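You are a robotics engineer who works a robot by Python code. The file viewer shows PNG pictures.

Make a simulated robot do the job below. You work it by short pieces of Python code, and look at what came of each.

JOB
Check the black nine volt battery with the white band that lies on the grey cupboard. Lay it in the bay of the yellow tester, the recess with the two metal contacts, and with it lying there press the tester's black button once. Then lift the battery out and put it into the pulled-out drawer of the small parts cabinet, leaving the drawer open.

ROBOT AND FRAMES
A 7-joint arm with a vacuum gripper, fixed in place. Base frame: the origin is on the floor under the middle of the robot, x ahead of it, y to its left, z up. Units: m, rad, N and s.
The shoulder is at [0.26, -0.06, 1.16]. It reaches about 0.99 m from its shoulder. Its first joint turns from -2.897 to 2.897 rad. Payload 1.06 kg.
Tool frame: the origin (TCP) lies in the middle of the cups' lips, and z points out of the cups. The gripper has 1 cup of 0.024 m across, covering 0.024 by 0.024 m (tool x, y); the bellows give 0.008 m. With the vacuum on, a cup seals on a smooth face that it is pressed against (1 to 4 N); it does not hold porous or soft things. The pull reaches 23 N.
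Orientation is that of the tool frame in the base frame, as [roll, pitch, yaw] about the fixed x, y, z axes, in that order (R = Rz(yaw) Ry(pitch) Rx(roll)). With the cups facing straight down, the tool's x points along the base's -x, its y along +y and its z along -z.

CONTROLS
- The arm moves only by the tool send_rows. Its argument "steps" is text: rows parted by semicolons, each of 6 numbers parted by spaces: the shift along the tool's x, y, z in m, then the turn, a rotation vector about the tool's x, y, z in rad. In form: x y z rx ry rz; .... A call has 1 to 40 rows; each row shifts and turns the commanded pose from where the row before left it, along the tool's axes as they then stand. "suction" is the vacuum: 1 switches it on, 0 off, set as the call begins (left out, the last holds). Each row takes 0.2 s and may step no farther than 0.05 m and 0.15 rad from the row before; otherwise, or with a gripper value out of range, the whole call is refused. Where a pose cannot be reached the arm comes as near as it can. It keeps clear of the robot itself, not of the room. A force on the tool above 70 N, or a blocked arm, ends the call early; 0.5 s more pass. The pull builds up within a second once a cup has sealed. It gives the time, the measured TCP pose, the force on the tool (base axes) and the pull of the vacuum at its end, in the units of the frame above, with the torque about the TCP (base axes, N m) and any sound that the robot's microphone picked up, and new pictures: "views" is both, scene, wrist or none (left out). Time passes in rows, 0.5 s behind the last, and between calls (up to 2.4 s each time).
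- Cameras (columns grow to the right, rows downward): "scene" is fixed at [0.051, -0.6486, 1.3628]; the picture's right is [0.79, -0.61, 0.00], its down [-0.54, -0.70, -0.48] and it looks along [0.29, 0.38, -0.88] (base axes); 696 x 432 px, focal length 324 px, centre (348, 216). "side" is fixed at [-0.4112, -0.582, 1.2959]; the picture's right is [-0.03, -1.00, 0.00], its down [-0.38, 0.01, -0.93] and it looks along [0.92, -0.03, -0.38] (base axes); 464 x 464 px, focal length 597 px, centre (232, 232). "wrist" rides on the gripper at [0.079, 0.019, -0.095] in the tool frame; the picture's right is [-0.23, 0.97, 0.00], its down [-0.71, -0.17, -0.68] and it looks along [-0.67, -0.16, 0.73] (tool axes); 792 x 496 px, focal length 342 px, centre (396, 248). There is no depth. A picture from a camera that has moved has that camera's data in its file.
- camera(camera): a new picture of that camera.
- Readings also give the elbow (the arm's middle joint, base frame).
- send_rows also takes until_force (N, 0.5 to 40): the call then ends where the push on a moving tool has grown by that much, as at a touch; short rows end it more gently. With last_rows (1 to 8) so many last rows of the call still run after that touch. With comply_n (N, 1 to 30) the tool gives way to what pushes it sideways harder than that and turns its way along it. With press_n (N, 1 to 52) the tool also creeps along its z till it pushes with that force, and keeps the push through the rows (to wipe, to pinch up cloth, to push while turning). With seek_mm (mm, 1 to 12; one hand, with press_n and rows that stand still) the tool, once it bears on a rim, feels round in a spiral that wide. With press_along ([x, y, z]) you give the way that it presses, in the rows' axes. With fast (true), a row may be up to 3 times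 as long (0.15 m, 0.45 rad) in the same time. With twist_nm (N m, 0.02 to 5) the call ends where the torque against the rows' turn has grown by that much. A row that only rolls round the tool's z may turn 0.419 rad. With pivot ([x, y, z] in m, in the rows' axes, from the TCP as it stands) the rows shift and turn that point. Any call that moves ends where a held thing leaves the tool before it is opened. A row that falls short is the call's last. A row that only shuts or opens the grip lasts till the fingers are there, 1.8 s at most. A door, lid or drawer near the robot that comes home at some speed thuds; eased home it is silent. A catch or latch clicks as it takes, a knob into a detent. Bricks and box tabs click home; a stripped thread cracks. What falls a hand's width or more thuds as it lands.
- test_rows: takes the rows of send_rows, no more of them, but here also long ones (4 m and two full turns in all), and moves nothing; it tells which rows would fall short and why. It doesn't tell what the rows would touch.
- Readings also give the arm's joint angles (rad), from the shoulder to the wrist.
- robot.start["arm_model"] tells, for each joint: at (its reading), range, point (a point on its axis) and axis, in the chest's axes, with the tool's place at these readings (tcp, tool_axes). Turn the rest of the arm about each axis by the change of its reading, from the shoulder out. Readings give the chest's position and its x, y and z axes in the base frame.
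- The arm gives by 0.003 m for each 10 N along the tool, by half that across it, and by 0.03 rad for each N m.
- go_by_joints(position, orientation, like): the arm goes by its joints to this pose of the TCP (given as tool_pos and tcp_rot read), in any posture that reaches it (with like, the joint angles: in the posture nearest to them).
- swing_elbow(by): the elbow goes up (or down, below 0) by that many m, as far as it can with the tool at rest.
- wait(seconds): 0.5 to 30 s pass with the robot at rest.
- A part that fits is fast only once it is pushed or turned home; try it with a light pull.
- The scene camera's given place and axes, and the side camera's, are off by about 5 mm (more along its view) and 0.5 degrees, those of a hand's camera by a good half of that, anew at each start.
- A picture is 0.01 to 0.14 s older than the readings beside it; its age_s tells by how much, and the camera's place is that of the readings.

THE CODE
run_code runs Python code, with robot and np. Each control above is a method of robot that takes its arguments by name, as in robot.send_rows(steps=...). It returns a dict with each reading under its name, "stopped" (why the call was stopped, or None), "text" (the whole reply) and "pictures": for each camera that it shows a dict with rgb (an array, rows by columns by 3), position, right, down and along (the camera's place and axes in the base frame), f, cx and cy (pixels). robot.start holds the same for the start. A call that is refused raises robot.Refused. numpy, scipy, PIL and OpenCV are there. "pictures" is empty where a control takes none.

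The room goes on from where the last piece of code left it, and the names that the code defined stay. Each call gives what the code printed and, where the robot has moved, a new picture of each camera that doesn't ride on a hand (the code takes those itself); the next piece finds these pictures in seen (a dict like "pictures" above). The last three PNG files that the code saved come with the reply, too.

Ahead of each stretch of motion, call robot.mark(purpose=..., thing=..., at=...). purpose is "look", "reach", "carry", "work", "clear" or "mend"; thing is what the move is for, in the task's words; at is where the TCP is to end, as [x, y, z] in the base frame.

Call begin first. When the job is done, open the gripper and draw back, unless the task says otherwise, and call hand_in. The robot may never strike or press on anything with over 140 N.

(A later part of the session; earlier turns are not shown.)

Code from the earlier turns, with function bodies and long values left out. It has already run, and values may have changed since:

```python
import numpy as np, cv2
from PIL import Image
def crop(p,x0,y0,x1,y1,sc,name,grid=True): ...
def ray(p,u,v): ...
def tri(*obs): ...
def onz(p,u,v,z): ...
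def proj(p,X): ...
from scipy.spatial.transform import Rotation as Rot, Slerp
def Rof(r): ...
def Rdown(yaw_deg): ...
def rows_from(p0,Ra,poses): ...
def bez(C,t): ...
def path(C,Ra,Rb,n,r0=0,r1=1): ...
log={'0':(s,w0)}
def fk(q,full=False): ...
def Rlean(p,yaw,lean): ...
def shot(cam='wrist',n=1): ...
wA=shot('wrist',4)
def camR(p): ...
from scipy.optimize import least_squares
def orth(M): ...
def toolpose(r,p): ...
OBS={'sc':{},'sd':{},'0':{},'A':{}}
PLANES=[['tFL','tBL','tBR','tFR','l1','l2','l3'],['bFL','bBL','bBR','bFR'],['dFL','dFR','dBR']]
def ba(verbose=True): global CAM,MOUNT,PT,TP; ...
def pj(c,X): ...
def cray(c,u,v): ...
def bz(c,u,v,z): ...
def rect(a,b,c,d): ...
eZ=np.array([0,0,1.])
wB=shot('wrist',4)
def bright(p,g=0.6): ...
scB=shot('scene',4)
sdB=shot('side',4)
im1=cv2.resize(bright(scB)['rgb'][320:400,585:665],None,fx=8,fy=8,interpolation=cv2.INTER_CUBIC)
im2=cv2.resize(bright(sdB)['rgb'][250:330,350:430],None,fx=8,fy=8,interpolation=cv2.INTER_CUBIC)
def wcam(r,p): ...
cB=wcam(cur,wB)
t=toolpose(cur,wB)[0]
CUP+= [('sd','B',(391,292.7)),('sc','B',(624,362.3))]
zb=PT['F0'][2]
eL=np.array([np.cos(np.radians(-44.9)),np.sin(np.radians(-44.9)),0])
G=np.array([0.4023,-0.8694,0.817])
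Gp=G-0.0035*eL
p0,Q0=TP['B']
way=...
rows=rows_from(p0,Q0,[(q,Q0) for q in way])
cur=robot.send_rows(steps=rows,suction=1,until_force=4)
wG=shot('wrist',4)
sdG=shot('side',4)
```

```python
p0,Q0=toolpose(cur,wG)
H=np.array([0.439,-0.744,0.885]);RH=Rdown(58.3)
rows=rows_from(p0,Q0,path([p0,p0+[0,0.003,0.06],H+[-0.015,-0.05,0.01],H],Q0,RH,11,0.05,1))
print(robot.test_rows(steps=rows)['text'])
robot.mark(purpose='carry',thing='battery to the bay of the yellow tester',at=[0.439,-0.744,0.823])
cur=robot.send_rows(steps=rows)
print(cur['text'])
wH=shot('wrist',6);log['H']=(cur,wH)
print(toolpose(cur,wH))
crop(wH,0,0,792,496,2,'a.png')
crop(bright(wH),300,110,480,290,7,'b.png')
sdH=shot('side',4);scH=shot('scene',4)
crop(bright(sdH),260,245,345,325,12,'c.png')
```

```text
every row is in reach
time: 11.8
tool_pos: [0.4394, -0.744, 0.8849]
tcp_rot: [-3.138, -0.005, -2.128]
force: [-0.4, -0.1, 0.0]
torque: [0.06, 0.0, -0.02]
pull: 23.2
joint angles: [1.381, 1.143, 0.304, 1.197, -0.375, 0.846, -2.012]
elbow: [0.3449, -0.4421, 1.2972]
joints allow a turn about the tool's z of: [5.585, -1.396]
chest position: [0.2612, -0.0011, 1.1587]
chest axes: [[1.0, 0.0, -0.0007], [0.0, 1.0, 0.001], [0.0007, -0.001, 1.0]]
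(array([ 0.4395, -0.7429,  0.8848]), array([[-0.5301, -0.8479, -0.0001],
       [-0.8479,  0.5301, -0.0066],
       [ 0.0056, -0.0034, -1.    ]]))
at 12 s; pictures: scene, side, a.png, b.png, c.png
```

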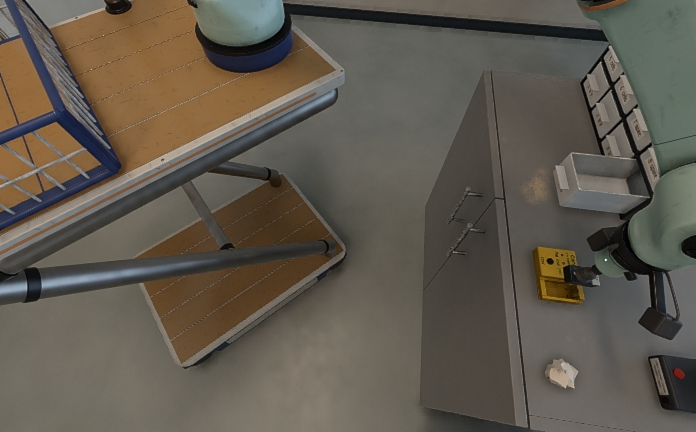

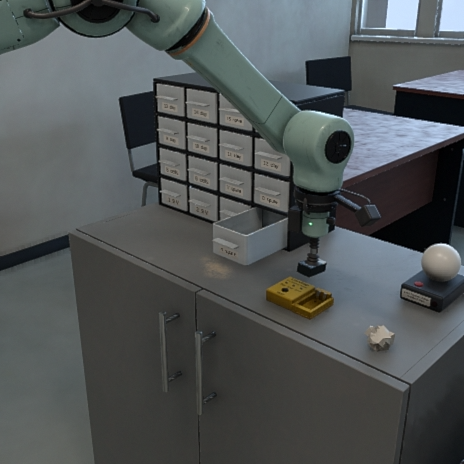

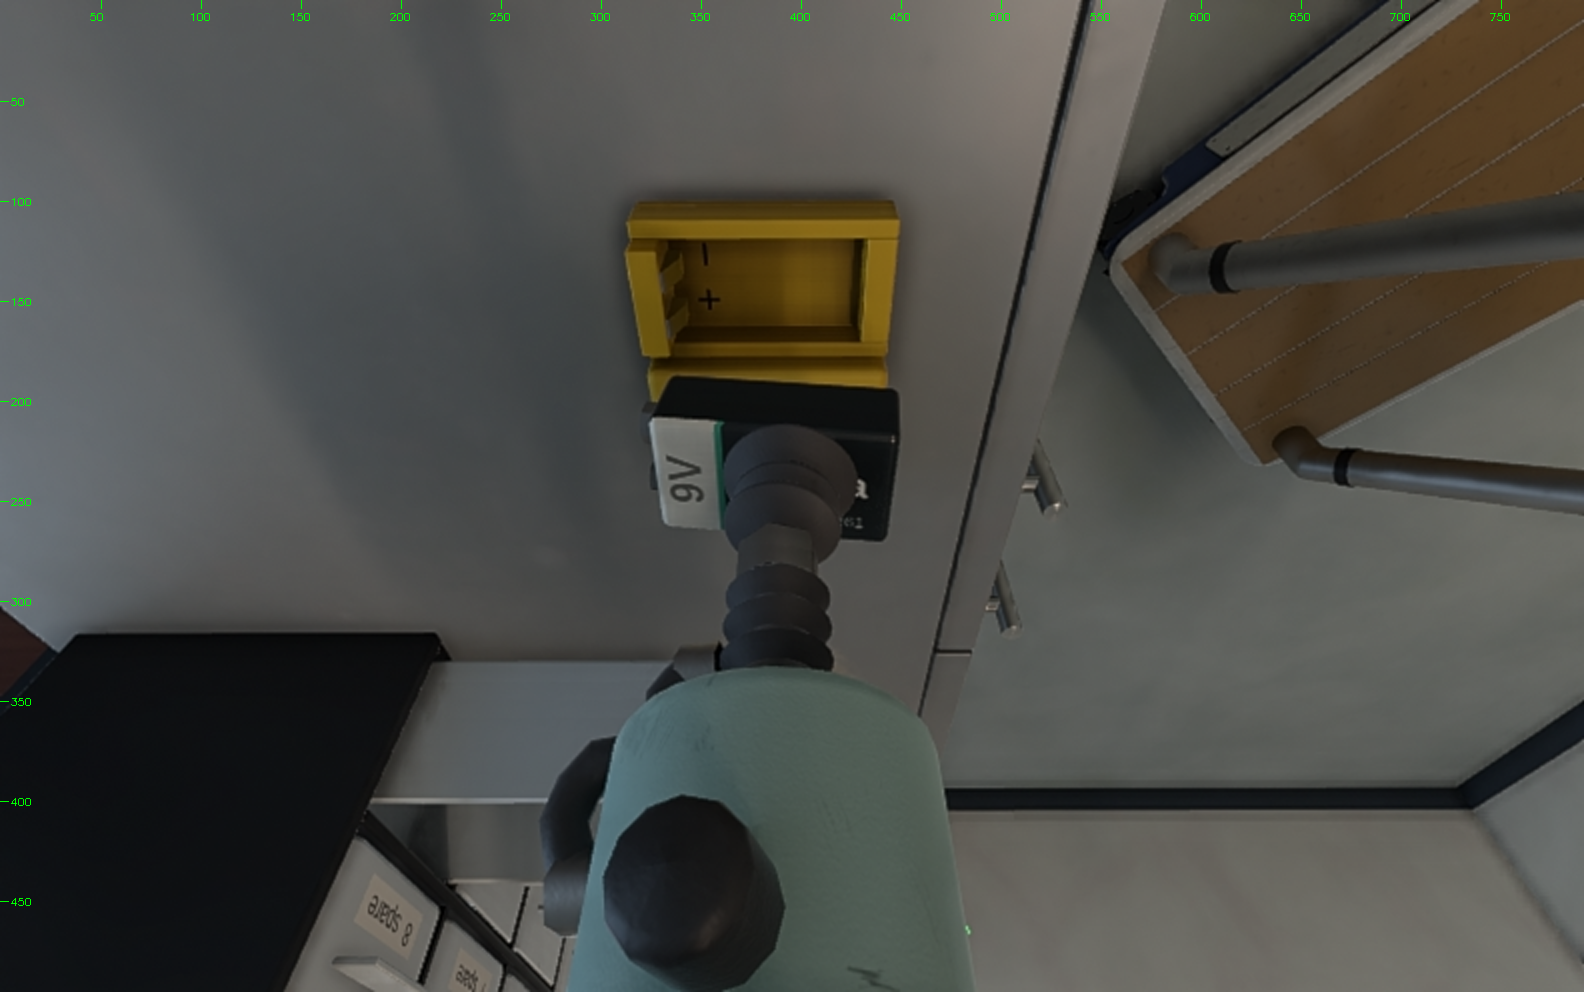

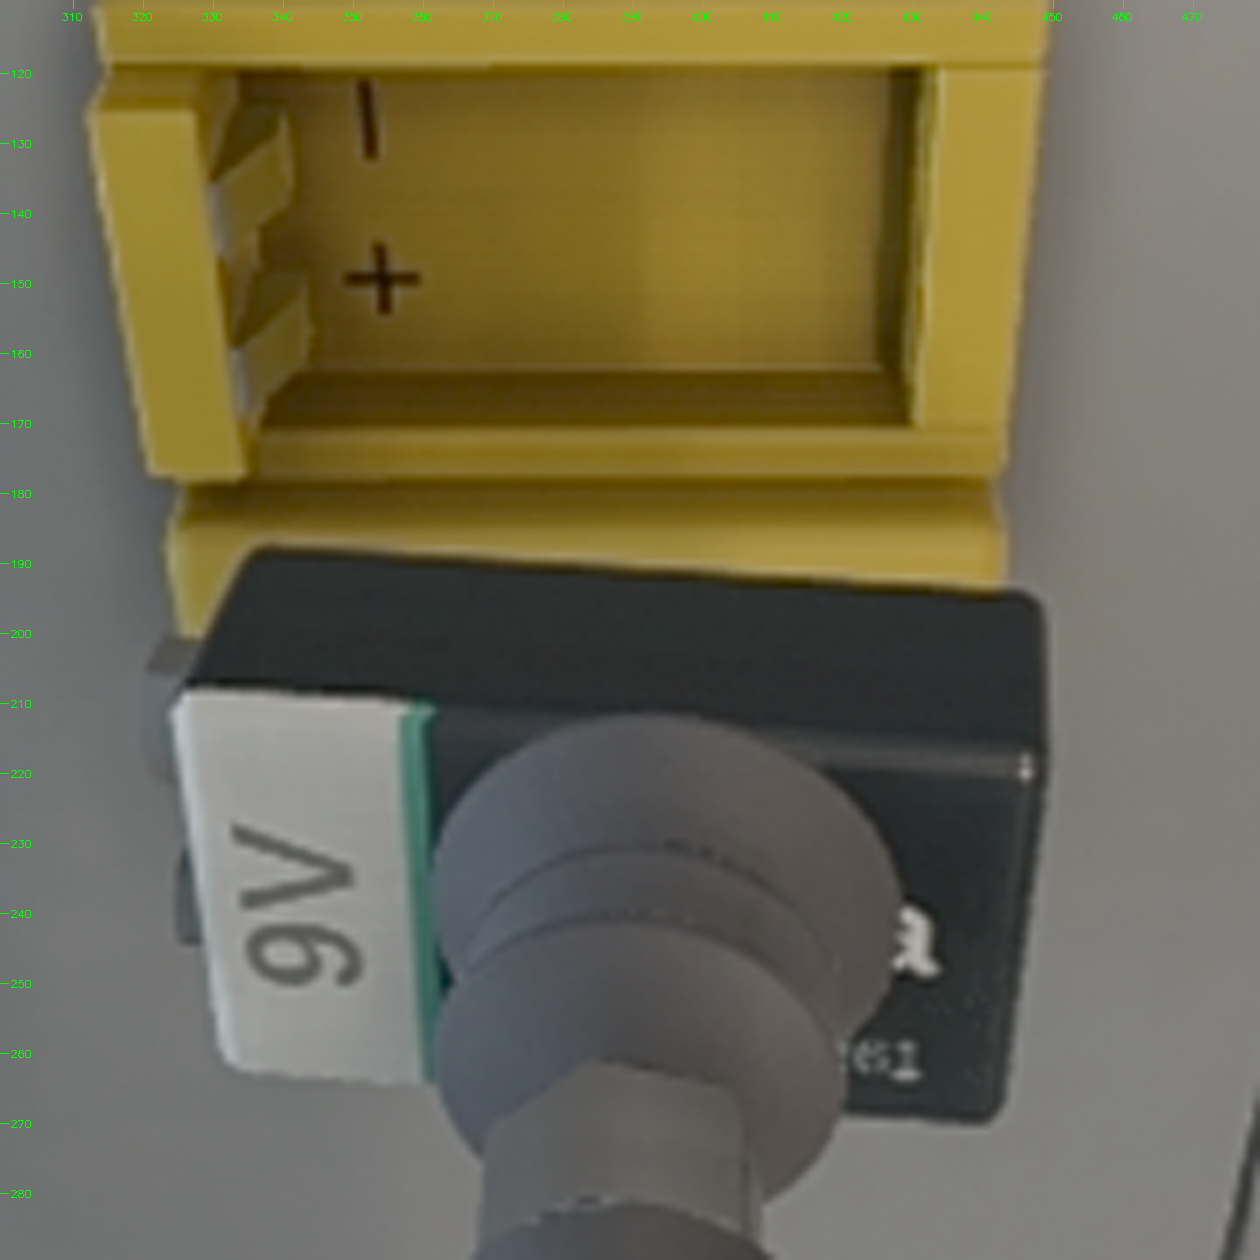

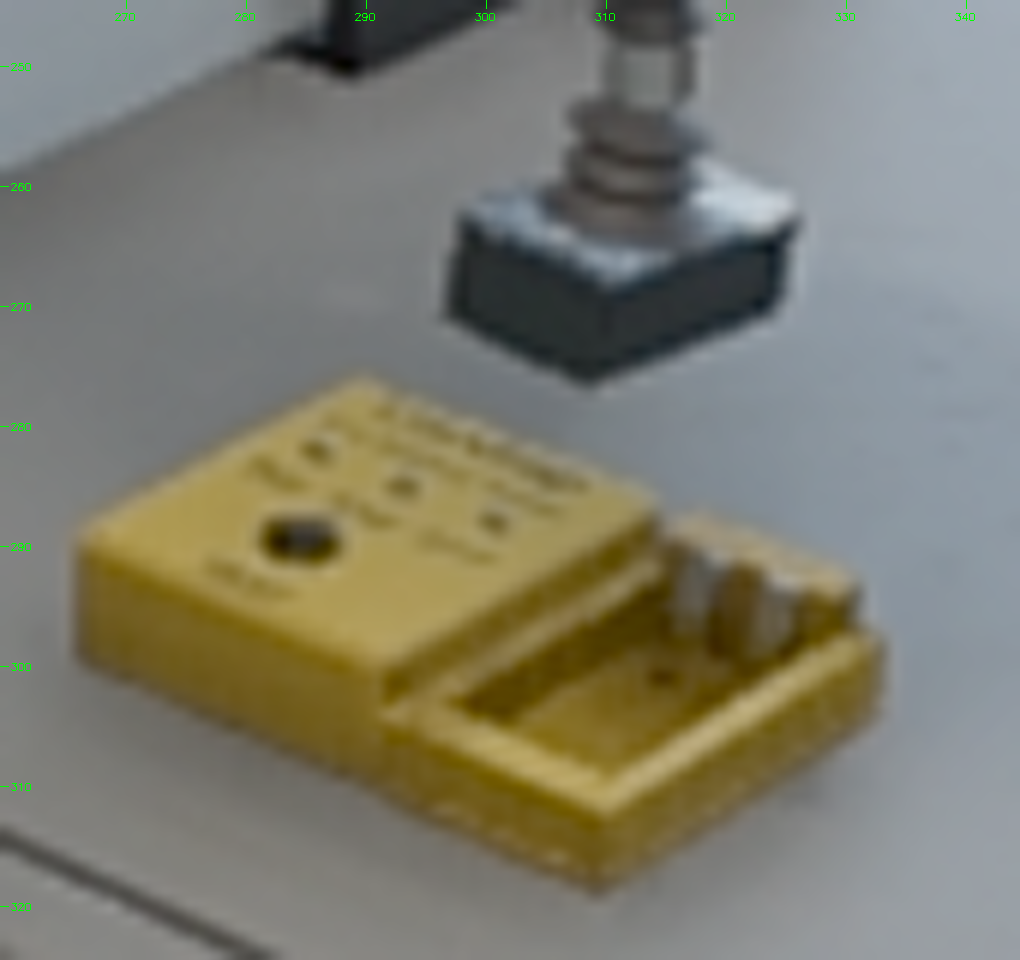

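```python
crop(bright(wH),305,90,460,200,9,'a.png')
crop(bright(wH),150,300,330,496,6,'b.png')
crop(bright(scH),525,240,615,310,13,'c.png')
cH=wcam(cur,wH)
for k in ['bayBR','bayFR','inFR','inFL','plus','botBR','cabFRb','dBR','tBR','tFR']: print(k,pj(cH,PT[k]))
```

```text
bayBR [312.1485 108.9655]
bayFR [448.9064 108.2789]
inFR [433.146 118.322]
inFL [429.6506 169.5979]
plus [354.314  147.9539]
botBR [317.8076  99.4449]
cabFRb [217.6988 317.1218]
dBR [181.1309 401.0361]
tBR [323.7756 185.6694]
tFR [442.0576 184.4426]
at 12 s; pictures: a.png, b.png, c.png
```

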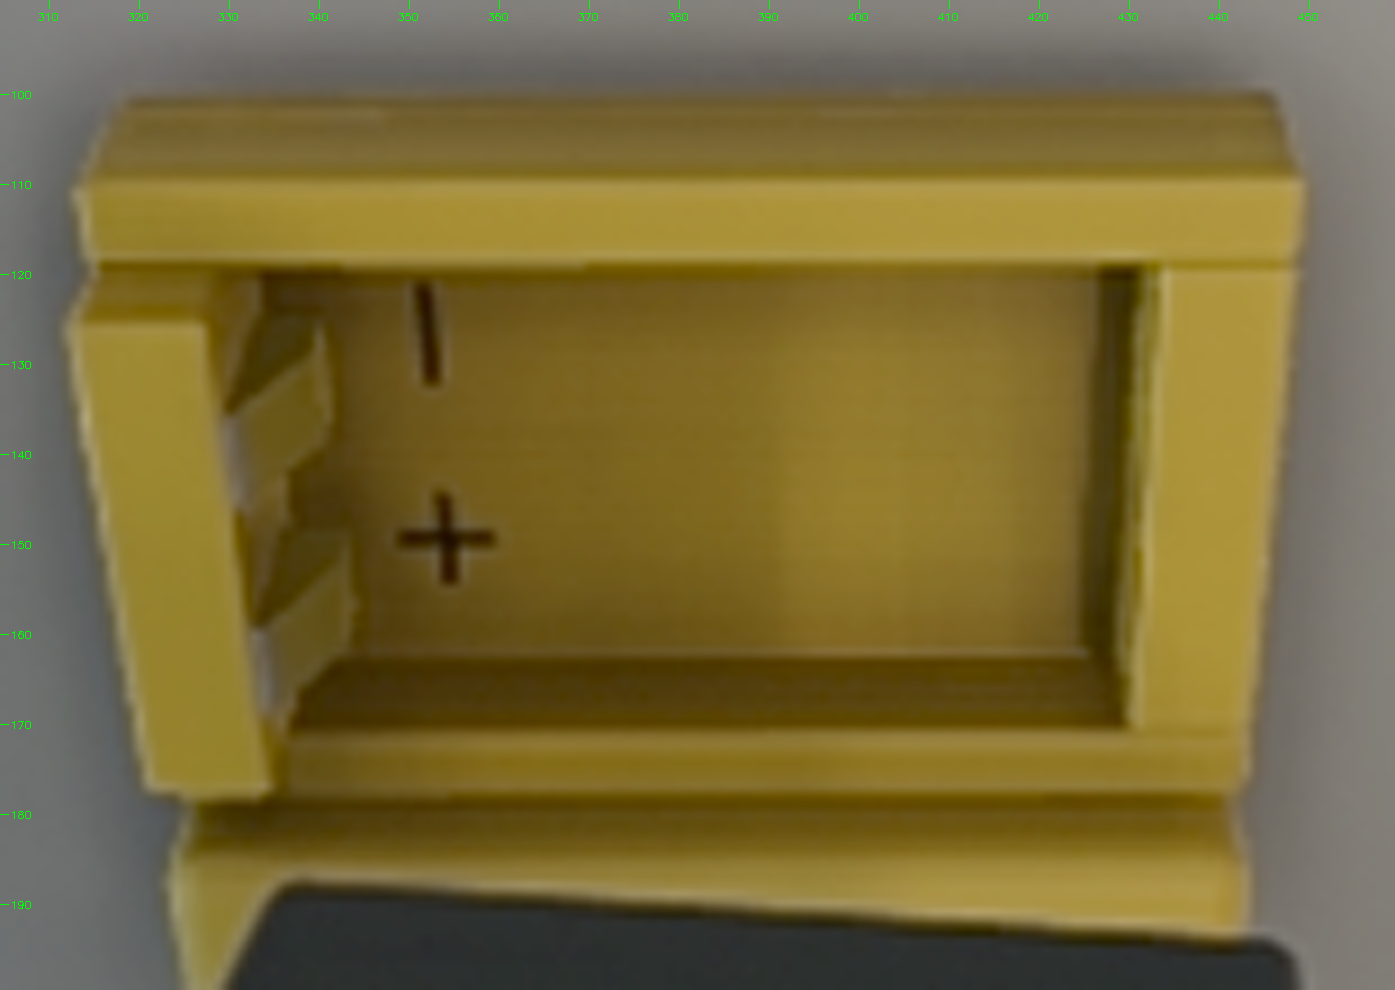

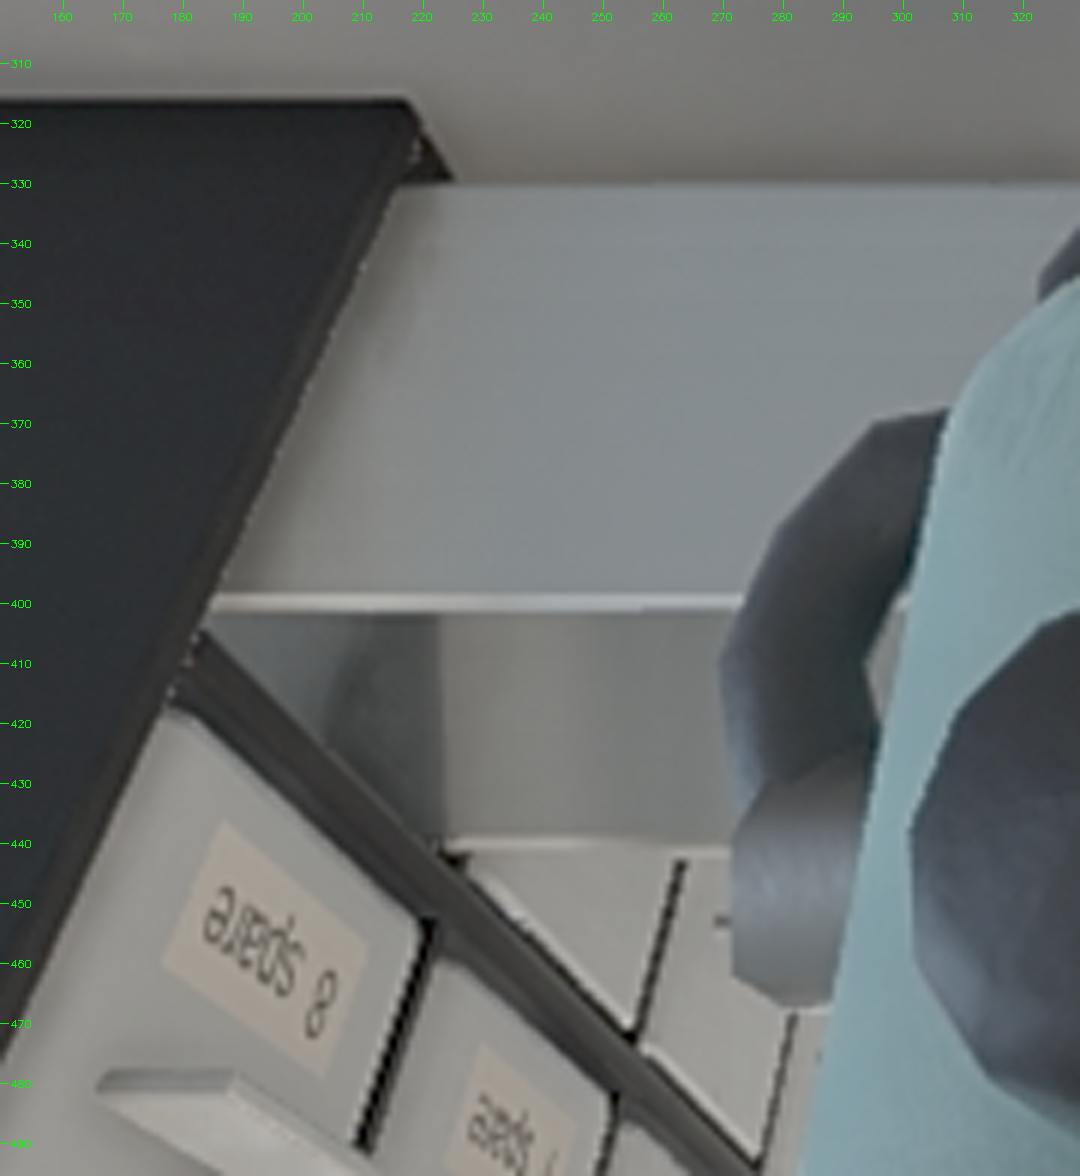

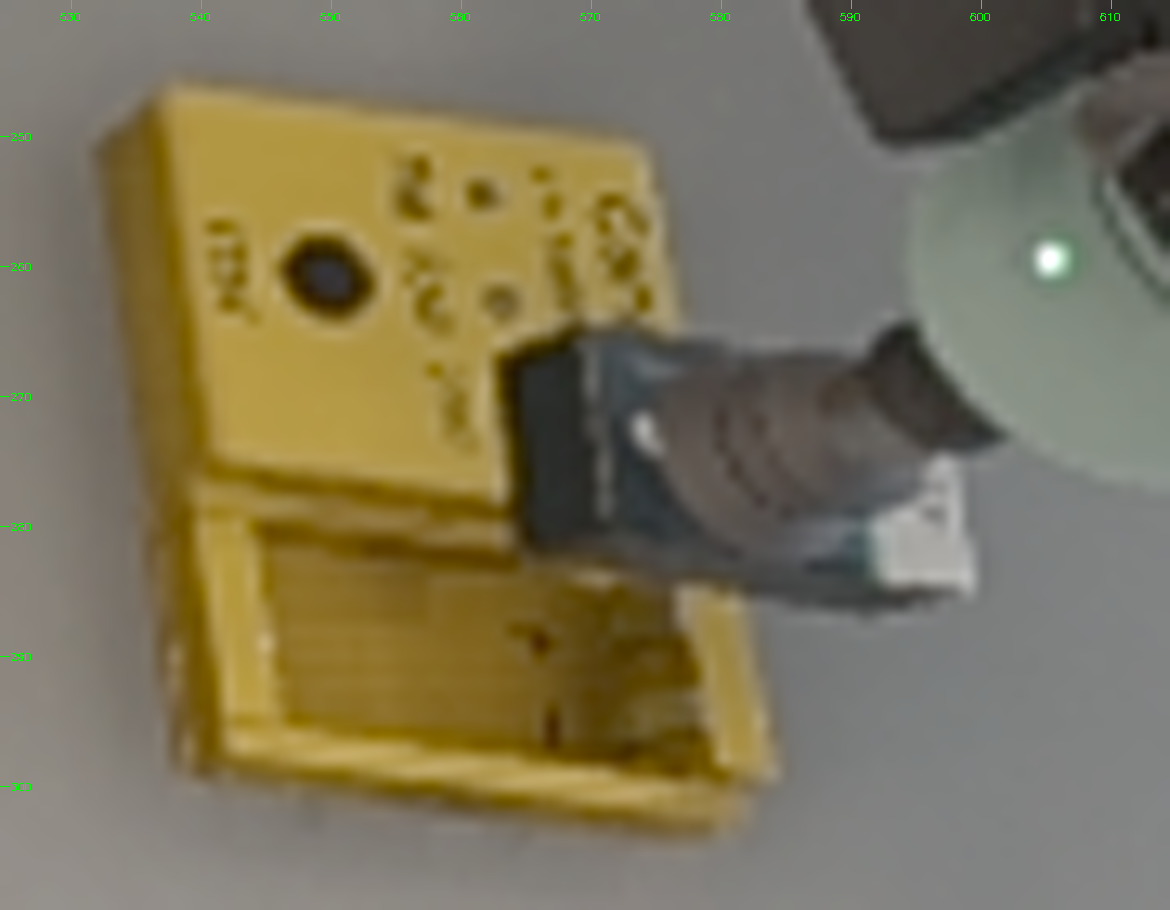

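```python
OBS['H']={'bayBR':(312.6,109.5),'bayFR':(449.6,109.0),'inFR':(433.7,118.8),'inFL':(430.2,170.5),'plus':(354.3,149.3),'botBR':(318.5,100.5),'cabFRb':(217.5,316.2),'dBR':(184.5,400),
'cw1':(312.2,125.3),'cw2':(327.3,125.2),'cw3':(335,178),'cw4':(320.8,177.8),'botFR':(446.3,99.6),'bayFL':(443,177.6)}
OBS['A'].update({'cw1':(293.7,248.7),'cw2':(302.3,249.0),'cw3':(307.8,274.1),'cw4':(299.7,273.6)})
OBS['B'].update({'botFR':(538.5,333.8),'bayFL':(527,388.8)})
OBS['sc'].update({'inFL':(543.4,279.5),'inFR':(546.2,295.5),'cw1':(584.3,299.5)})
OBS['sc'].pop('dBR');OBS['sd'].pop('dBR')
PLANES[3]+=['bayFL'];PLANES+= [['cw1','cw2','cw3','cw4'],['botBR','botFR']]
ba()
O=PT['bayFR'].copy();O[2]=0
d=PT['bayBR']-PT['bayFR'];print('bay angle',np.degrees(np.arctan2(d[1],d[0])))
eL=d*[1,1,0];eL/=np.linalg.norm(eL);eW=np.array([-eL[1],eL[0],0]);RB=np.array([eL,eW,eZ]).T
loc=lambda X:(np.array(X)-O)@RB*1000
for k in ['bayFR','bayBR','bayFL','inFR','inFL','cw1','cw2','cw3','cw4','plus','botBR','botFR','btn','tFL','tFR','tBR','tBL','l1','l2','l3']: print(k,loc(PT[k]).round(1))
```

```text
cost 18.988896636431825
[[ 0.0056  0.0018  0.0008  0.0024  0.0009 -0.0048 -0.0025]
 [ 0.     -0.003   0.0025 -0.0079  0.0003 -0.0004 -0.0069]
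 [ 0.0018  0.0021 -0.0018  0.0024  0.0034  0.0018  0.0039]]
[[-0.0001  0.0001 -0.0002 -0.0003  0.0003 -0.0001]
 [ 0.0002 -0.0001  0.      0.     -0.      0.0002]
 [-0.0002  0.0002  0.0003 -0.     -0.0001 -0.0002]
 [ 0.     -0.0002 -0.0001  0.0001 -0.      0.    ]]
F0 [ 0.4046 -0.8765  0.8174] {'A': [0.1, 0.1], 'B': [-0.0, -0.1]}
Vt [ 0.4104 -0.8803  0.8174] {'A': [0.4, -0.4], 'B': [-0.3, 0.2]}
a1 [ 0.3906 -0.8561  0.8174] {'A': [0.4, 0.0], 'B': [-0.2, -0.1]}
bBL [ 0.4269 -0.8759  0.8172] {'sc': [0.4, 0.5], 'sd': [-0.4, 0.0], '0': [-0.1, -0.2], 'A': [-0.2, 0.1], 'B': [0.2, 0.1]}
bBR [ 0.4085 -0.8938  0.8173] {'sc': [0.1, 0.3], 'sd': [0.0, 0.2], '0': [0.1, -0.7], 'A': [-0.4, 0.0], 'B': [0.2, 0.2]}
bFL [ 0.3956 -0.8456  0.8172] {'sc': [-0.4, 0.2], 'sd': [0.2, -0.3], '0': [0.2, 0.5], 'A': [-0.1, -0.1], 'B': [0.0, 0.1]}
bFR [ 0.378  -0.8631  0.8172] {'sc': [0.2, -0.9], 'sd': [0.9, -0.4], '0': [-0.0, -0.2], 'A': [-0.2, 0.0], 'B': [0.3, -0.0]}
bayBR [ 0.4517 -0.7838  0.816 ] {'A': [-0.1, 0.1], 'B': [0.1, -0.1], 'H': [0.0, 0.0]}
bayFL [ 0.432  -0.7103  0.816 ] {'B': [0.2, -0.1], 'H': [-0.1, 0.1]}
bayFR [ 0.4053 -0.7371  0.816 ] {'B': [0.0, 0.0], 'H': [-0.0, -0.0]}
botBR [ 0.4516 -0.7831  0.8029] {'A': [0.1, 0.0], 'B': [-0.0, 0.0], 'H': [-0.0, -0.0]}
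botFR [ 0.4056 -0.7371  0.8029] {'B': [0.2, -0.0], 'H': [-0.2, 0.0]}
btn [ 0.4636 -0.7032  0.8265] {'sc': [0.1, 0.1], 'sd': [-0.0, 0.1], 'A': [0.0, 0.1], 'B': [-0.0, 0.0]}
cabFRb [ 0.6652 -0.7365  0.8026] {'sc': [-0.1, -0.0], 'sd': [0.2, 0.3], 'H': [-0.0, 0.2]}
cw1 [ 0.4549 -0.7803  0.823 ] {'sc': [-0.1, -0.3], 'A': [-0.1, -0.1], 'H': [-0.0, -0.0]}
cw2 [ 0.4498 -0.7751  0.823 ] {'A': [-0.3, 0.0], 'H': [0.2, -0.0]}
cw3 [ 0.4702 -0.7549  0.823 ] {'A': [0.1, 0.1], 'H': [-0.1, -0.1]}
cw4 [ 0.4754 -0.7603  0.823 ] {'A': [0.0, 0.0], 'H': [-0.0, -0.0]}
dBR [ 0.6748 -0.7306  0.8707] {'H': [0.0, -0.0]}
dFL [ 0.6514 -0.5868  0.8707] {'sc': [-0.0, 0.1], 'sd': [-0.0, -0.2]}
dFR [ 0.5909 -0.646   0.8707] {'sc': [0.2, 0.1], 'sd': [-0.2, 0.1]}
dFRb [ 0.5901 -0.6462  0.8114] {'sc': [-0.1, -0.1], 'sd': [0.1, 0.0]}
inFL [ 0.4339 -0.7187  0.816 ] {'sc': [0.1, -0.1], 'B': [0.0, 0.1], 'H': [0.0, -0.1]}
inFR [ 0.4138 -0.739   0.816 ] {'sc': [-0.1, 0.0], 'B': [0.0, -0.0], 'H': [-0.0, 0.0]}
l1 [ 0.4928 -0.7084  0.824 ] {'sc': [-0.2, -0.2], 'sd': [-0.3, 0.2], 'A': [-0.3, -0.3]}
l2 [ 0.4814 -0.7197  0.824 ] {'sc': [-0.2, -0.3], 'sd': [-0.2, 0.2], 'A': [-0.2, -0.3]}
l3 [ 0.4703 -0.7307  0.824 ] {'sc': [-0.1, -0.0], 'sd': [-0.3, 0.3], 'A': [-0.2, -0.1]}
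n9 [ 0.4172 -0.8794  0.8175] {'A': [0.6, 0.2], 'B': [-0.3, -0.3]}
plus [ 0.4574 -0.7539  0.8068] {'sc': [0.0, 0.1], 'sd': [-0.1, -0.2], 'A': [0.2, 0.1], 'B': [-0.5, 0.1], 'H': [0.3, -0.2]}
red [ 0.4616 -0.9261  0.8343] {'sc': [-0.2, -0.1], 'sd': [-0.2, 0.1], '0': [0.0, 0.3], 'A': [-0.1, 0.1], 'B': [0.0, -0.1]}
tBL [ 0.5164 -0.7178  0.8239] {'sc': [-0.5, -0.1], 'sd': [-0.0, -0.4], 'A': [-0.2, -0.2]}
tBR [ 0.478  -0.756   0.8238] {'sc': [0.4, 0.4], 'sd': [0.3, 0.4], 'A': [0.2, 0.5]}
tFL [ 0.4709 -0.6732  0.8238] {'sc': [-0.0, 0.3], 'sd': [-0.0, -0.6], 'B': [0.1, 0.0]}
tFR [ 0.4326 -0.711   0.8237] {'sc': [0.7, -0.3], 'sd': [0.1, -0.1], 'B': [0.2, 0.0]}
bay angle -45.153153277282925
bayFR [  0.   0. 816.]
bayBR [ 65.8  -0.  816. ]
bayFL [ -0.2  37.8 816. ]
inFR [  7.3   4.7 816. ]
inFL [  7.1  33.3 816. ]
cw1 [ 65.6   4.7 823. ]
cw2 [ 58.4   4.8 823. ]
cw3 [ 58.4  33.5 823. ]
cw4 [ 65.9  33.4 823. ]
plus [ 48.6  25.2 806.8]
botBR [ 65.3   0.4 802.9]
botFR [  0.2   0.3 802.9]
btn [ 17.1  65.3 826.5]
tFL [  0.9  91.6 823.8]
tFR [  0.7  37.8 823.7]
tBR [ 64.6  38.2 823.8]
tBL [ 64.7  92.4 823.9]
l1 [ 41.3  82.3 824. ]
l2 [ 41.3  66.3 824. ]
l3 [ 41.3  50.6 824. ]
at 12 s; pictures: none, as the robot has not moved
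```

```python
from scipy.ndimage import map_coordinates, gaussian_filter1d
def edgepts(p,a,b,n=12,w=2.0):
    g=p['rgb'].astype(float).mean(-1);a=np.array(a,float);b=np.array(b,float);t=(b-a)/np.linalg.norm(b-a);nr=np.array([-t[1],t[0]]);out=[]
    ss=np.arange(-w-2,w+2.01,0.05)
    for u in np.linspace(0,1,n):
        c=a+(b-a)*u;pr=0
        for k in(-0.7,0,0.7):
            X=c+k*t+ss[:,None]*nr;pr=pr+map_coordinates(g,[X[:,1],X[:,0]],order=3)
        dg=np.abs(gaussian_filter1d(pr,10,order=1));dg[np.abs(ss)>w]=0
        out.append(c+ss[dg.argmax()]*nr)
    return np.array(out)
# edge: (sx,sy,sz), 0 marks its direction. x to terminals, y left, z up
E={'H':(wH,[((0,-1,-1),(340,187.5),(441,193.8),16),((-1,-1,0),(449,200),(449.3,215),6),((-1,0,1),(449,223),(443.5,265),10),((0,1,1),(424,268.9),(438,269.9),5),((0,1,1),(337,262.4),(357,264.0),6),((1,0,1),(326,224),(326.8,229),3),((1,0,1),(329.3,247),(330.8,257),4),((1,-1,0),(333.5,191),(330,198),4)]),
'B':(wB,[((0,-1,-1),(355,142.3),(437,149.2),12),((-1,-1,0),(443,153),(441.6,160),3),((-1,0,1),(440.8,166),(436.2,209),10),((0,1,1),(412,211.7),(431,213.6),5),((0,1,1),(347,205.4),(364,207.2),5),((1,0,1),(340.6,171),(343,201),8),((1,-1,0),(349.5,144),(344.5,150),3)]),
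'A':(wA,[((0,-1,-1),(210,98.8),(261,99.5),8),((-1,0,-1),(267.2,104),(274,133),6),((-1,1,0),(273,138),(267.5,142.5),3),((0,1,1),(226,143.8),(262,144.3),6),((1,0,1),(193.7,109),(205.2,140),6),((1,-1,0),(204.5,99.8),(198,103),3)]),
'sdH':(sdH,[((-1,0,-1),(298.5,272),(306.5,275.8),4),((0,-1,-1),(311,275.8),(323,270.8),5),((-1,1,0),(297.2,265),(296.5,269.5),2),((1,-1,0),(325.3,265),(324.8,268.5),2)]),
'scH':(scH,[((-1,0,-1),(563,268.5),(564.2,279.5),4),((-1,1,0),(564.3,266),(567.5,265),2),((0,-1,-1),(583.5,285.6),(590,286.5),3)]),
'sd0':(sdB,[((-1,0,-1),(385,324.8),(391,326.8),3),((0,-1,-1),(395,325.7),(405,318.8),4),((-1,1,0),(379.2,316),(378.8,320.5),2),((1,-1,0),(407.2,312),(406.8,315.5),2)])}
EP={k:[(e,edgepts(p,a,b,n,1.3)) for e,a,b,n in L] for k,(p,L) in E.items()}
def edgeres(c,eps,t,R,dims,r):
    out=[];h=np.array(dims)/2-r
    for e,uvs in eps:
        e=np.array(e);a=t+R@(e*h);ax=R@(e==0).astype(float)
        for uv in uvs:
            o,d=cray(c,*uv);n=np.cross(ax,d);n/=np.linalg.norm(n)
            if n@(R@e)<0:n=-n
            out.append((n@(o-a)-r)/np.linalg.norm(o-a)*c[2])
    return np.array(out)
TEXH={'a1':(433.2,248.3),'n9':(340.8,246),'Vt':(349.8,234.8)}
def fitres(x,show=False):
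    dims=x[:3];r=x[3];t0=x[4:7];Ra=Rot.from_euler('z',x[7]).as_matrix();t1=x[8:11];Rb=RB@Rot.from_rotvec(x[11:14]).as_matrix()
    rs={'A':edgeres(CAM['A'],EP['A'],t0+x[14:17],Ra,dims,r)/0.3,'B':edgeres(CAM['B'],EP['B'],t0,Ra,dims,r)/0.2,'H':edgeres(CAM['H'],EP['H'],t1,Rb,dims,r)/0.2,
      'sdH':edgeres(CAM['sd'],EP['sdH'],t1+x[17:20],Rb,dims,r)/0.3,'scH':edgeres(CAM['sc'],EP['scH'],t1+x[17:20],Rb,dims,r)/0.4,'sd0':edgeres(CAM['sd'],EP['sd0'],t0+x[20:23],Ra,dims,r)/0.3}
    tx=[]
    for k,uv in TEXH.items():
        X=Ra.T@(bz(CAM['B'],*OBS['B'][k],t0[2]+dims[2]/2)-t0);tx+=list((pj(CAM['H'],t1+Rb@X)-uv)/0.5)
    rs['tex']=np.array(tx);rs['pri']=np.r_[x[14:23]/0.0005,(r-0.0013)/0.0003,(t0[2]+dims[2]/2-PT['F0'][2])/0.0005]
    if show:
        for k,v in rs.items():print(k,v.round(1))
    return np.concatenate(list(rs.values()))
x0=np.r_[0.0445,0.026,0.017,0.0013,0.4023,-0.8694,0.8085,-0.78,0.441,-0.745,0.877,0,0,0,np.zeros(9)]
so=least_squares(fitres,x0,loss='soft_l1',f_scale=1.5,x_scale=np.r_[[.001]*7,.02,[.001]*3,[.02]*3,[.001]*9]);xb=so.x;fitres(xb,True)
sg=np.sqrt(np.diag(np.linalg.inv(so.jac.T@so.jac)))
print('dims',xb[:4]*1000,'t0',xb[4:8]);print('held',loc(xb[8:11]),np.degrees(xb[11:14]),'sig',sg[8:11]*1000,np.degrees(sg[11:14]));print('tcp',loc(TP['H'][0]))
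print('if rigid since the grasp',np.degrees(Rot.from_matrix(RB.T@TP['H'][1]@toolpose(*log['G'])[1].T@Rot.from_euler('z',xb[7]).as_matrix()).as_rotvec()))
```

```text
A [ 0.9  0.4  0.  -0.4 -0.2 -0.1 -0.2 -0.1  0.2 -0.  -0.3 -0.  -0.3 -0.3
  0.2  0.2 -0.2 -0.3 -0.7  0.3  0.5  0.2 -0.  -0.4 -0.3 -0.1 -0.2  0.1
  0.3 -0.1  0.1  0.1]
B [ 0.   1.4  0.7 -0.2  0.7 -0.5  1.1 -0.  -0.5  0.2 -0.9  0.6 -0.   1.6
  0.4 -0.1  0.5 -0.2 -0.5 -0.3 -0.3 -0.1  0.1  0.5 -0.5 -1.  -1.1  0.
 -0.8  0.3  1.3 -0.2  0.8  0.3  1.1 -0.3  0.1 -0.1  0.   0.9 -0.   0.8
  0.9 -0.7 -0.7 -0.9]
H [-0.5  0.7 -0.4 -0.2  0.7 -0.4  0.7 -0.3  0.   0.4 -0.6  0.5 -0.6 -0.2
  0.2 -0.8  1.9  1.6  1.   0.5  0.2 -0.1 -1.  -0.2  0.1 -0.1 -0.5 -0.5
  0.1 -0.9 -0.6 -0.5 -0.1 -0.9 -1.9 -0.  -0.3 -0.3  1.   0.4 -0.   1.3
  0.2  0.3 -0.6  0.2 -0.6  0.5 -0.1  0.3 -0.3 -0.1  0.1  0.1]
sdH [-0.6 -0.   0.2 -0.4 -0.3  0.   0.   0.2 -0.1 -0.8 -0.6 -1.2 -0.4]
scH [-0.1  0.2 -0.1  0.5 -0.1 -0.2  0.   0.4 -0.3]
sd0 [ 2.8 -0.5 -0.5 -0.4 -0.1 -0.1  0.3 -0.3 -0.2  0.5 -0.4]
tex [-0.4 -0.7 -0.4  0.5  0.8  0.3]
pri [-0.1  0.  -0.2  0.1 -0.3  0.6 -0.2 -0.3 -0.1  1.6  1.8]
dims [44.8457 25.8527 17.4813  1.7947] t0 [ 0.4021 -0.8693  0.8095 -0.7828]
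held [ 28.8291  22.724  878.6143] [ 3.7172  5.6888 -0.6678] sig [0.1652 0.1496 0.267 ] [0.5144 0.2101 0.1541]
tcp [ 28.3218  20.1051 884.6996]
if rigid since the grasp [ 7.3103 10.4773 -0.3224]
at 12 s; pictures: none, as the robot has not moved
```

```python
for nm,uv in [('c1 foot',(340.3,124.5)),('c1 foot2',(341.3,136.5)),('c2 foot',(343.3,148.5)),('c2 foot2',(344.3,159.5)),('c1 top',(329.5,135.5)),('c1 top2',(331,146)),('c2 top',(332.7,159.3)),('wall foot',(333.3,121)),('plate foot',(426.5,121)),('plate foot2',(425,160)),('plate mid',(431.5,121)),('floor-left',(390,162.5))]:
    print(nm,[loc(bz(CAM['H'],*uv,z)).round(1).tolist() for z in(0.8068,0.812,0.816,0.823)])
for nm,uv in [('B plate foot',(516.7,353.5)),('B plate foot2',(512,368.5)),('B wall foot',(515.3,369.5)),('B wall foot',(521,353.5)),('B floor-left',(490,365.7))]:
    print(nm,[loc(bz(CAM['B'],*uv,z)).round(1).tolist() for z in(0.8068,0.812,0.816)])
tb=xb[8:11];Rb=RB@Rot.from_rotvec(xb[11:14]).as_matrix()
def onbat(c,u,v,h):
    o,d=cray(c,u,v);o=Rb.T@(o-tb);d=Rb.T@d;return (o+d*(h-o[2])/d[2])*1000
for uv,h in [((319.6,206),0.0037),((320.2,217),0.0037),((322,200.5),0),((324.8,244),0.002)]: print(onbat(CAM['H'],*uv,h))
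crop(bright(wA),288,235,338,285,20,'a.png')
crop(bright(wB),495,340,545,395,18,'b.png')
```

```text
c1 foot [[54.9, 11.3, 806.8], [54.0, 9.1, 812.0], [53.4, 7.4, 816.0], [52.2, 4.4, 823.0]]
c1 foot2 [[55.1, 17.9, 806.8], [54.2, 15.5, 812.0], [53.6, 13.6, 816.0], [52.4, 10.4, 823.0]]
c2 foot [[54.8, 24.8, 806.8], [53.9, 22.2, 812.0], [53.3, 20.2, 816.0], [52.1, 16.7, 823.0]]
c2 foot2 [[54.9, 31.4, 806.8], [54.1, 28.6, 812.0], [53.4, 26.5, 816.0], [52.2, 22.7, 823.0]]
c1 top [[61.4, 17.3, 806.8], [60.3, 14.9, 812.0], [59.5, 13.1, 816.0], [58.1, 9.9, 823.0]]
c1 top2 [[61.4, 23.3, 806.8], [60.3, 20.7, 812.0], [59.5, 18.8, 816.0], [58.1, 15.3, 823.0]]
c2 top [[61.5, 31.3, 806.8], [60.4, 28.5, 812.0], [59.6, 26.3, 816.0], [58.2, 22.6, 823.0]]
wall foot [[58.3, 9.4, 806.8], [57.4, 7.3, 812.0], [56.6, 5.6, 816.0], [55.3, 2.7, 823.0]]
plate foot [[9.9, 9.6, 806.8], [10.4, 7.5, 812.0], [10.7, 5.8, 816.0], [11.4, 2.9, 823.0]]
plate foot2 [[9.5, 31.9, 806.8], [9.9, 29.1, 812.0], [10.3, 26.9, 816.0], [11.0, 23.1, 823.0]]
plate mid [[7.3, 9.6, 806.8], [7.9, 7.5, 812.0], [8.3, 5.8, 816.0], [9.0, 2.9, 823.0]]
floor-left [[29.2, 33.4, 806.8], [29.1, 30.5, 812.0], [29.0, 28.3, 816.0], [28.9, 24.5, 823.0]]
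B plate foot [[10.0, 16.7, 806.8], [11.9, 10.5, 812.0], [13.3, 5.7, 816.0]]
B plate foot2 [[9.6, 32.2, 806.8], [11.5, 25.5, 812.0], [12.9, 20.3, 816.0]]
B wall foot [[7.4, 32.7, 806.8], [9.4, 25.9, 812.0], [10.9, 20.7, 816.0]]
B wall foot [[7.5, 16.1, 806.8], [9.5, 9.9, 812.0], [11.0, 5.1, 816.0]]
B floor-left [[23.7, 33.1, 806.8], [25.0, 26.4, 812.0], [26.1, 21.1, 816.0]]
[ 25.0559 -11.0386   3.7   ]
[25.4718 -6.1387  3.7   ]
[ 25.1414 -11.1465   0.    ]
[25.9089  8.2707  2.    ]
at 12 s; pictures: a.png, b.png
```

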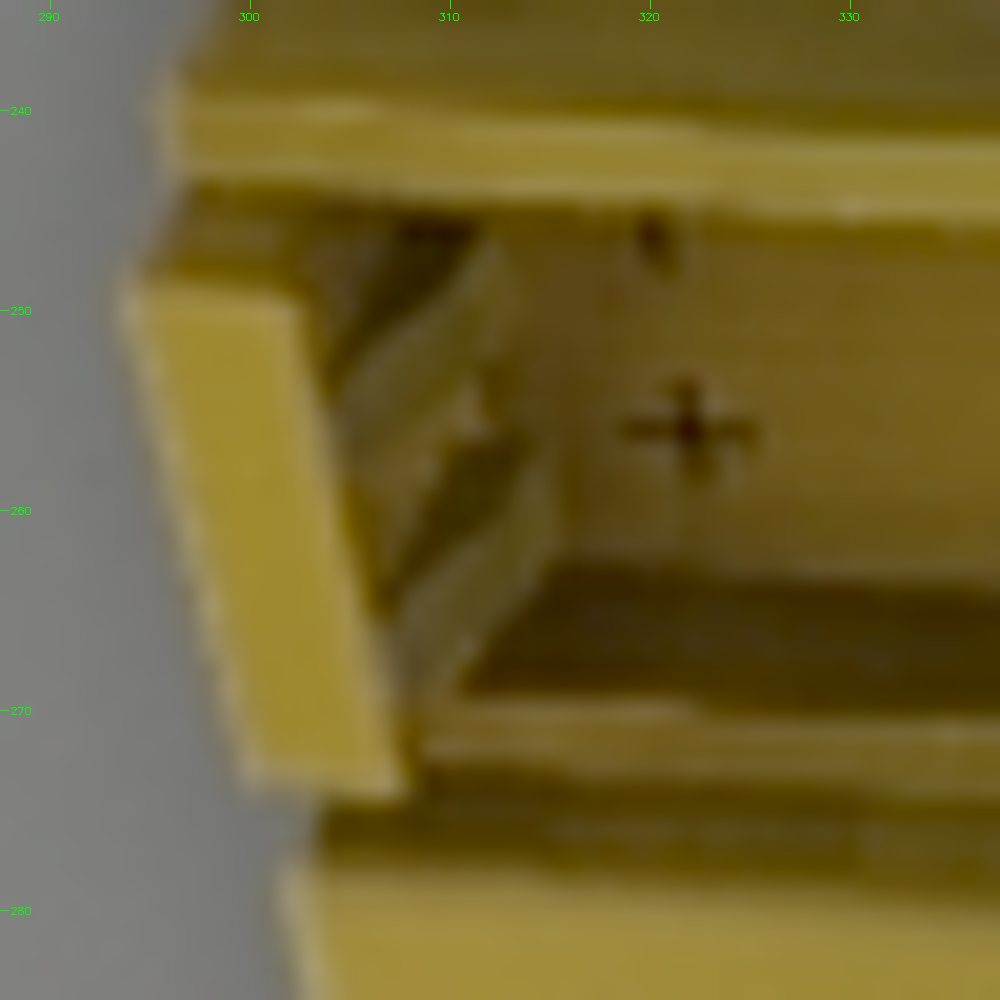

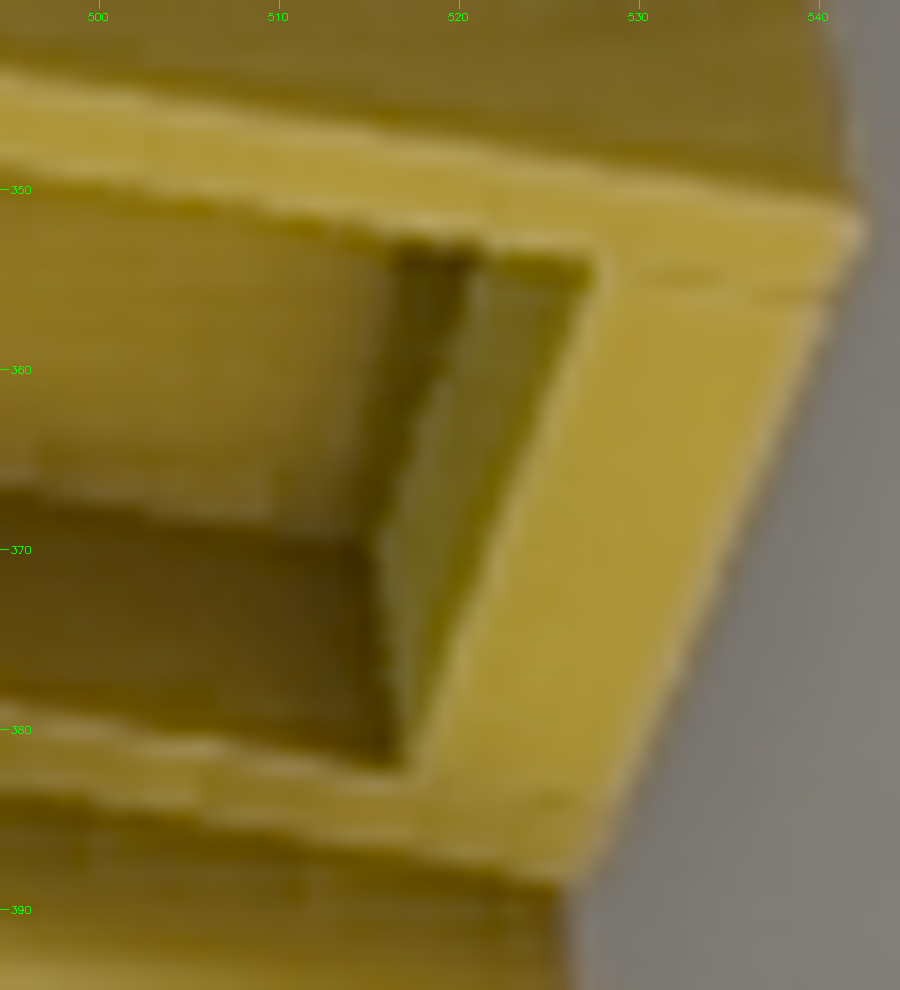

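```python
p0,Q0=TP['H']
tbt=Q0.T@(tb-p0);Rbt=Q0.T@Rb   # battery in tool
def toolfor(c,Rw): Q=Rw@Rbt.T;return c-Q@tbt,Q
wl=lambda x,y,z:O+RB@np.array([x,y,z])/1000
seat,Qs=toolfor(wl(31.0,19.05,815.5),RB)
pre=seat+eZ*0.015
print(seat,Rot.from_matrix(Qs).as_euler('xyz'))
rows=rows_from(p0,Q0,path([p0,pre+eZ*0.02,pre],Q0,Qs,7,0,0.9))
print(robot.test_rows(steps=rows)['text'])
robot.mark(purpose='carry',thing='battery to the bay of the yellow tester',at=seat.tolist())
cur=robot.send_rows(steps=rows)
print(cur['text'])
wI=shot('wrist',6);log['I']=(cur,wI)
print(toolpose(cur,wI),pre)
crop(bright(wI),280,145,490,340,6,'a.png')
sdI=shot('side',4);scI=shot('scene',4)
crop(bright(sdI),260,255,345,325,12,'b.png')
crop(bright(scI),525,240,615,310,12,'c.png')
cI=wcam(cur,wI)
for k in ['bayBR','bayFR','bayFL','inFR','inFL','botBR','botFR','cw1','cw2','cw3','cw4','tBR','tFR','tFL','tBL','l1','l2','l3','btn','cabFRb']: print(k,pj(cI,PT[k]).round(1))
```

```text
[ 0.4383 -0.7465  0.8217] [-3.0564 -0.0917 -2.1218]
every row is in reach
time: 13.7
tool_pos: [0.437, -0.7462, 0.8339]
tcp_rot: [-3.056, -0.089, -2.124]
force: [-0.6, 0.1, -0.9]
torque: [0.03, -0.03, -0.04]
pull: 23.1
joint angles: [1.356, 1.187, 0.237, 1.269, -0.407, 0.611, -1.976]
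elbow: [0.3533, -0.4459, 1.2798]
joints allow a turn about the tool's z of: [5.76, -1.396]
chest position: [0.2612, -0.001, 1.1587]
chest axes: [[1.0, 0.0, -0.0007], [0.0, 1.0, 0.0008], [0.0007, -0.0008, 1.0]]
(array([ 0.4374, -0.7469,  0.8352]), array([[-0.5245, -0.851 ,  0.0258],
       [-0.8468,  0.5183, -0.1197],
       [ 0.0885, -0.0846, -0.9925]])) [ 0.4383 -0.7465  0.8367]
bayBR [303.5 166.8]
bayFR [472.  175.6]
bayFL [460.  251.6]
inFR [451.4 185.6]
inFL [444.7 242.6]
botBR [314.4 154. ]
botFR [469.1 161.2]
cw1 [300.6 186.2]
cw2 [318.9 187.2]
cw3 [327.7 245.1]
cw4 [310.9 243.8]
tBR [314.7 253.6]
tFR [458.8 262.8]
tFL [445.9 338.1]
tBL [328.7 329.1]
l1 [370.1 321. ]
l2 [368.9 300.4]
l3 [367.6 277.6]
btn [417.7 306.7]
cabFRb [202.2 367.4]
at 14 s; pictures: scene, side, a.png, b.png, c.png
```

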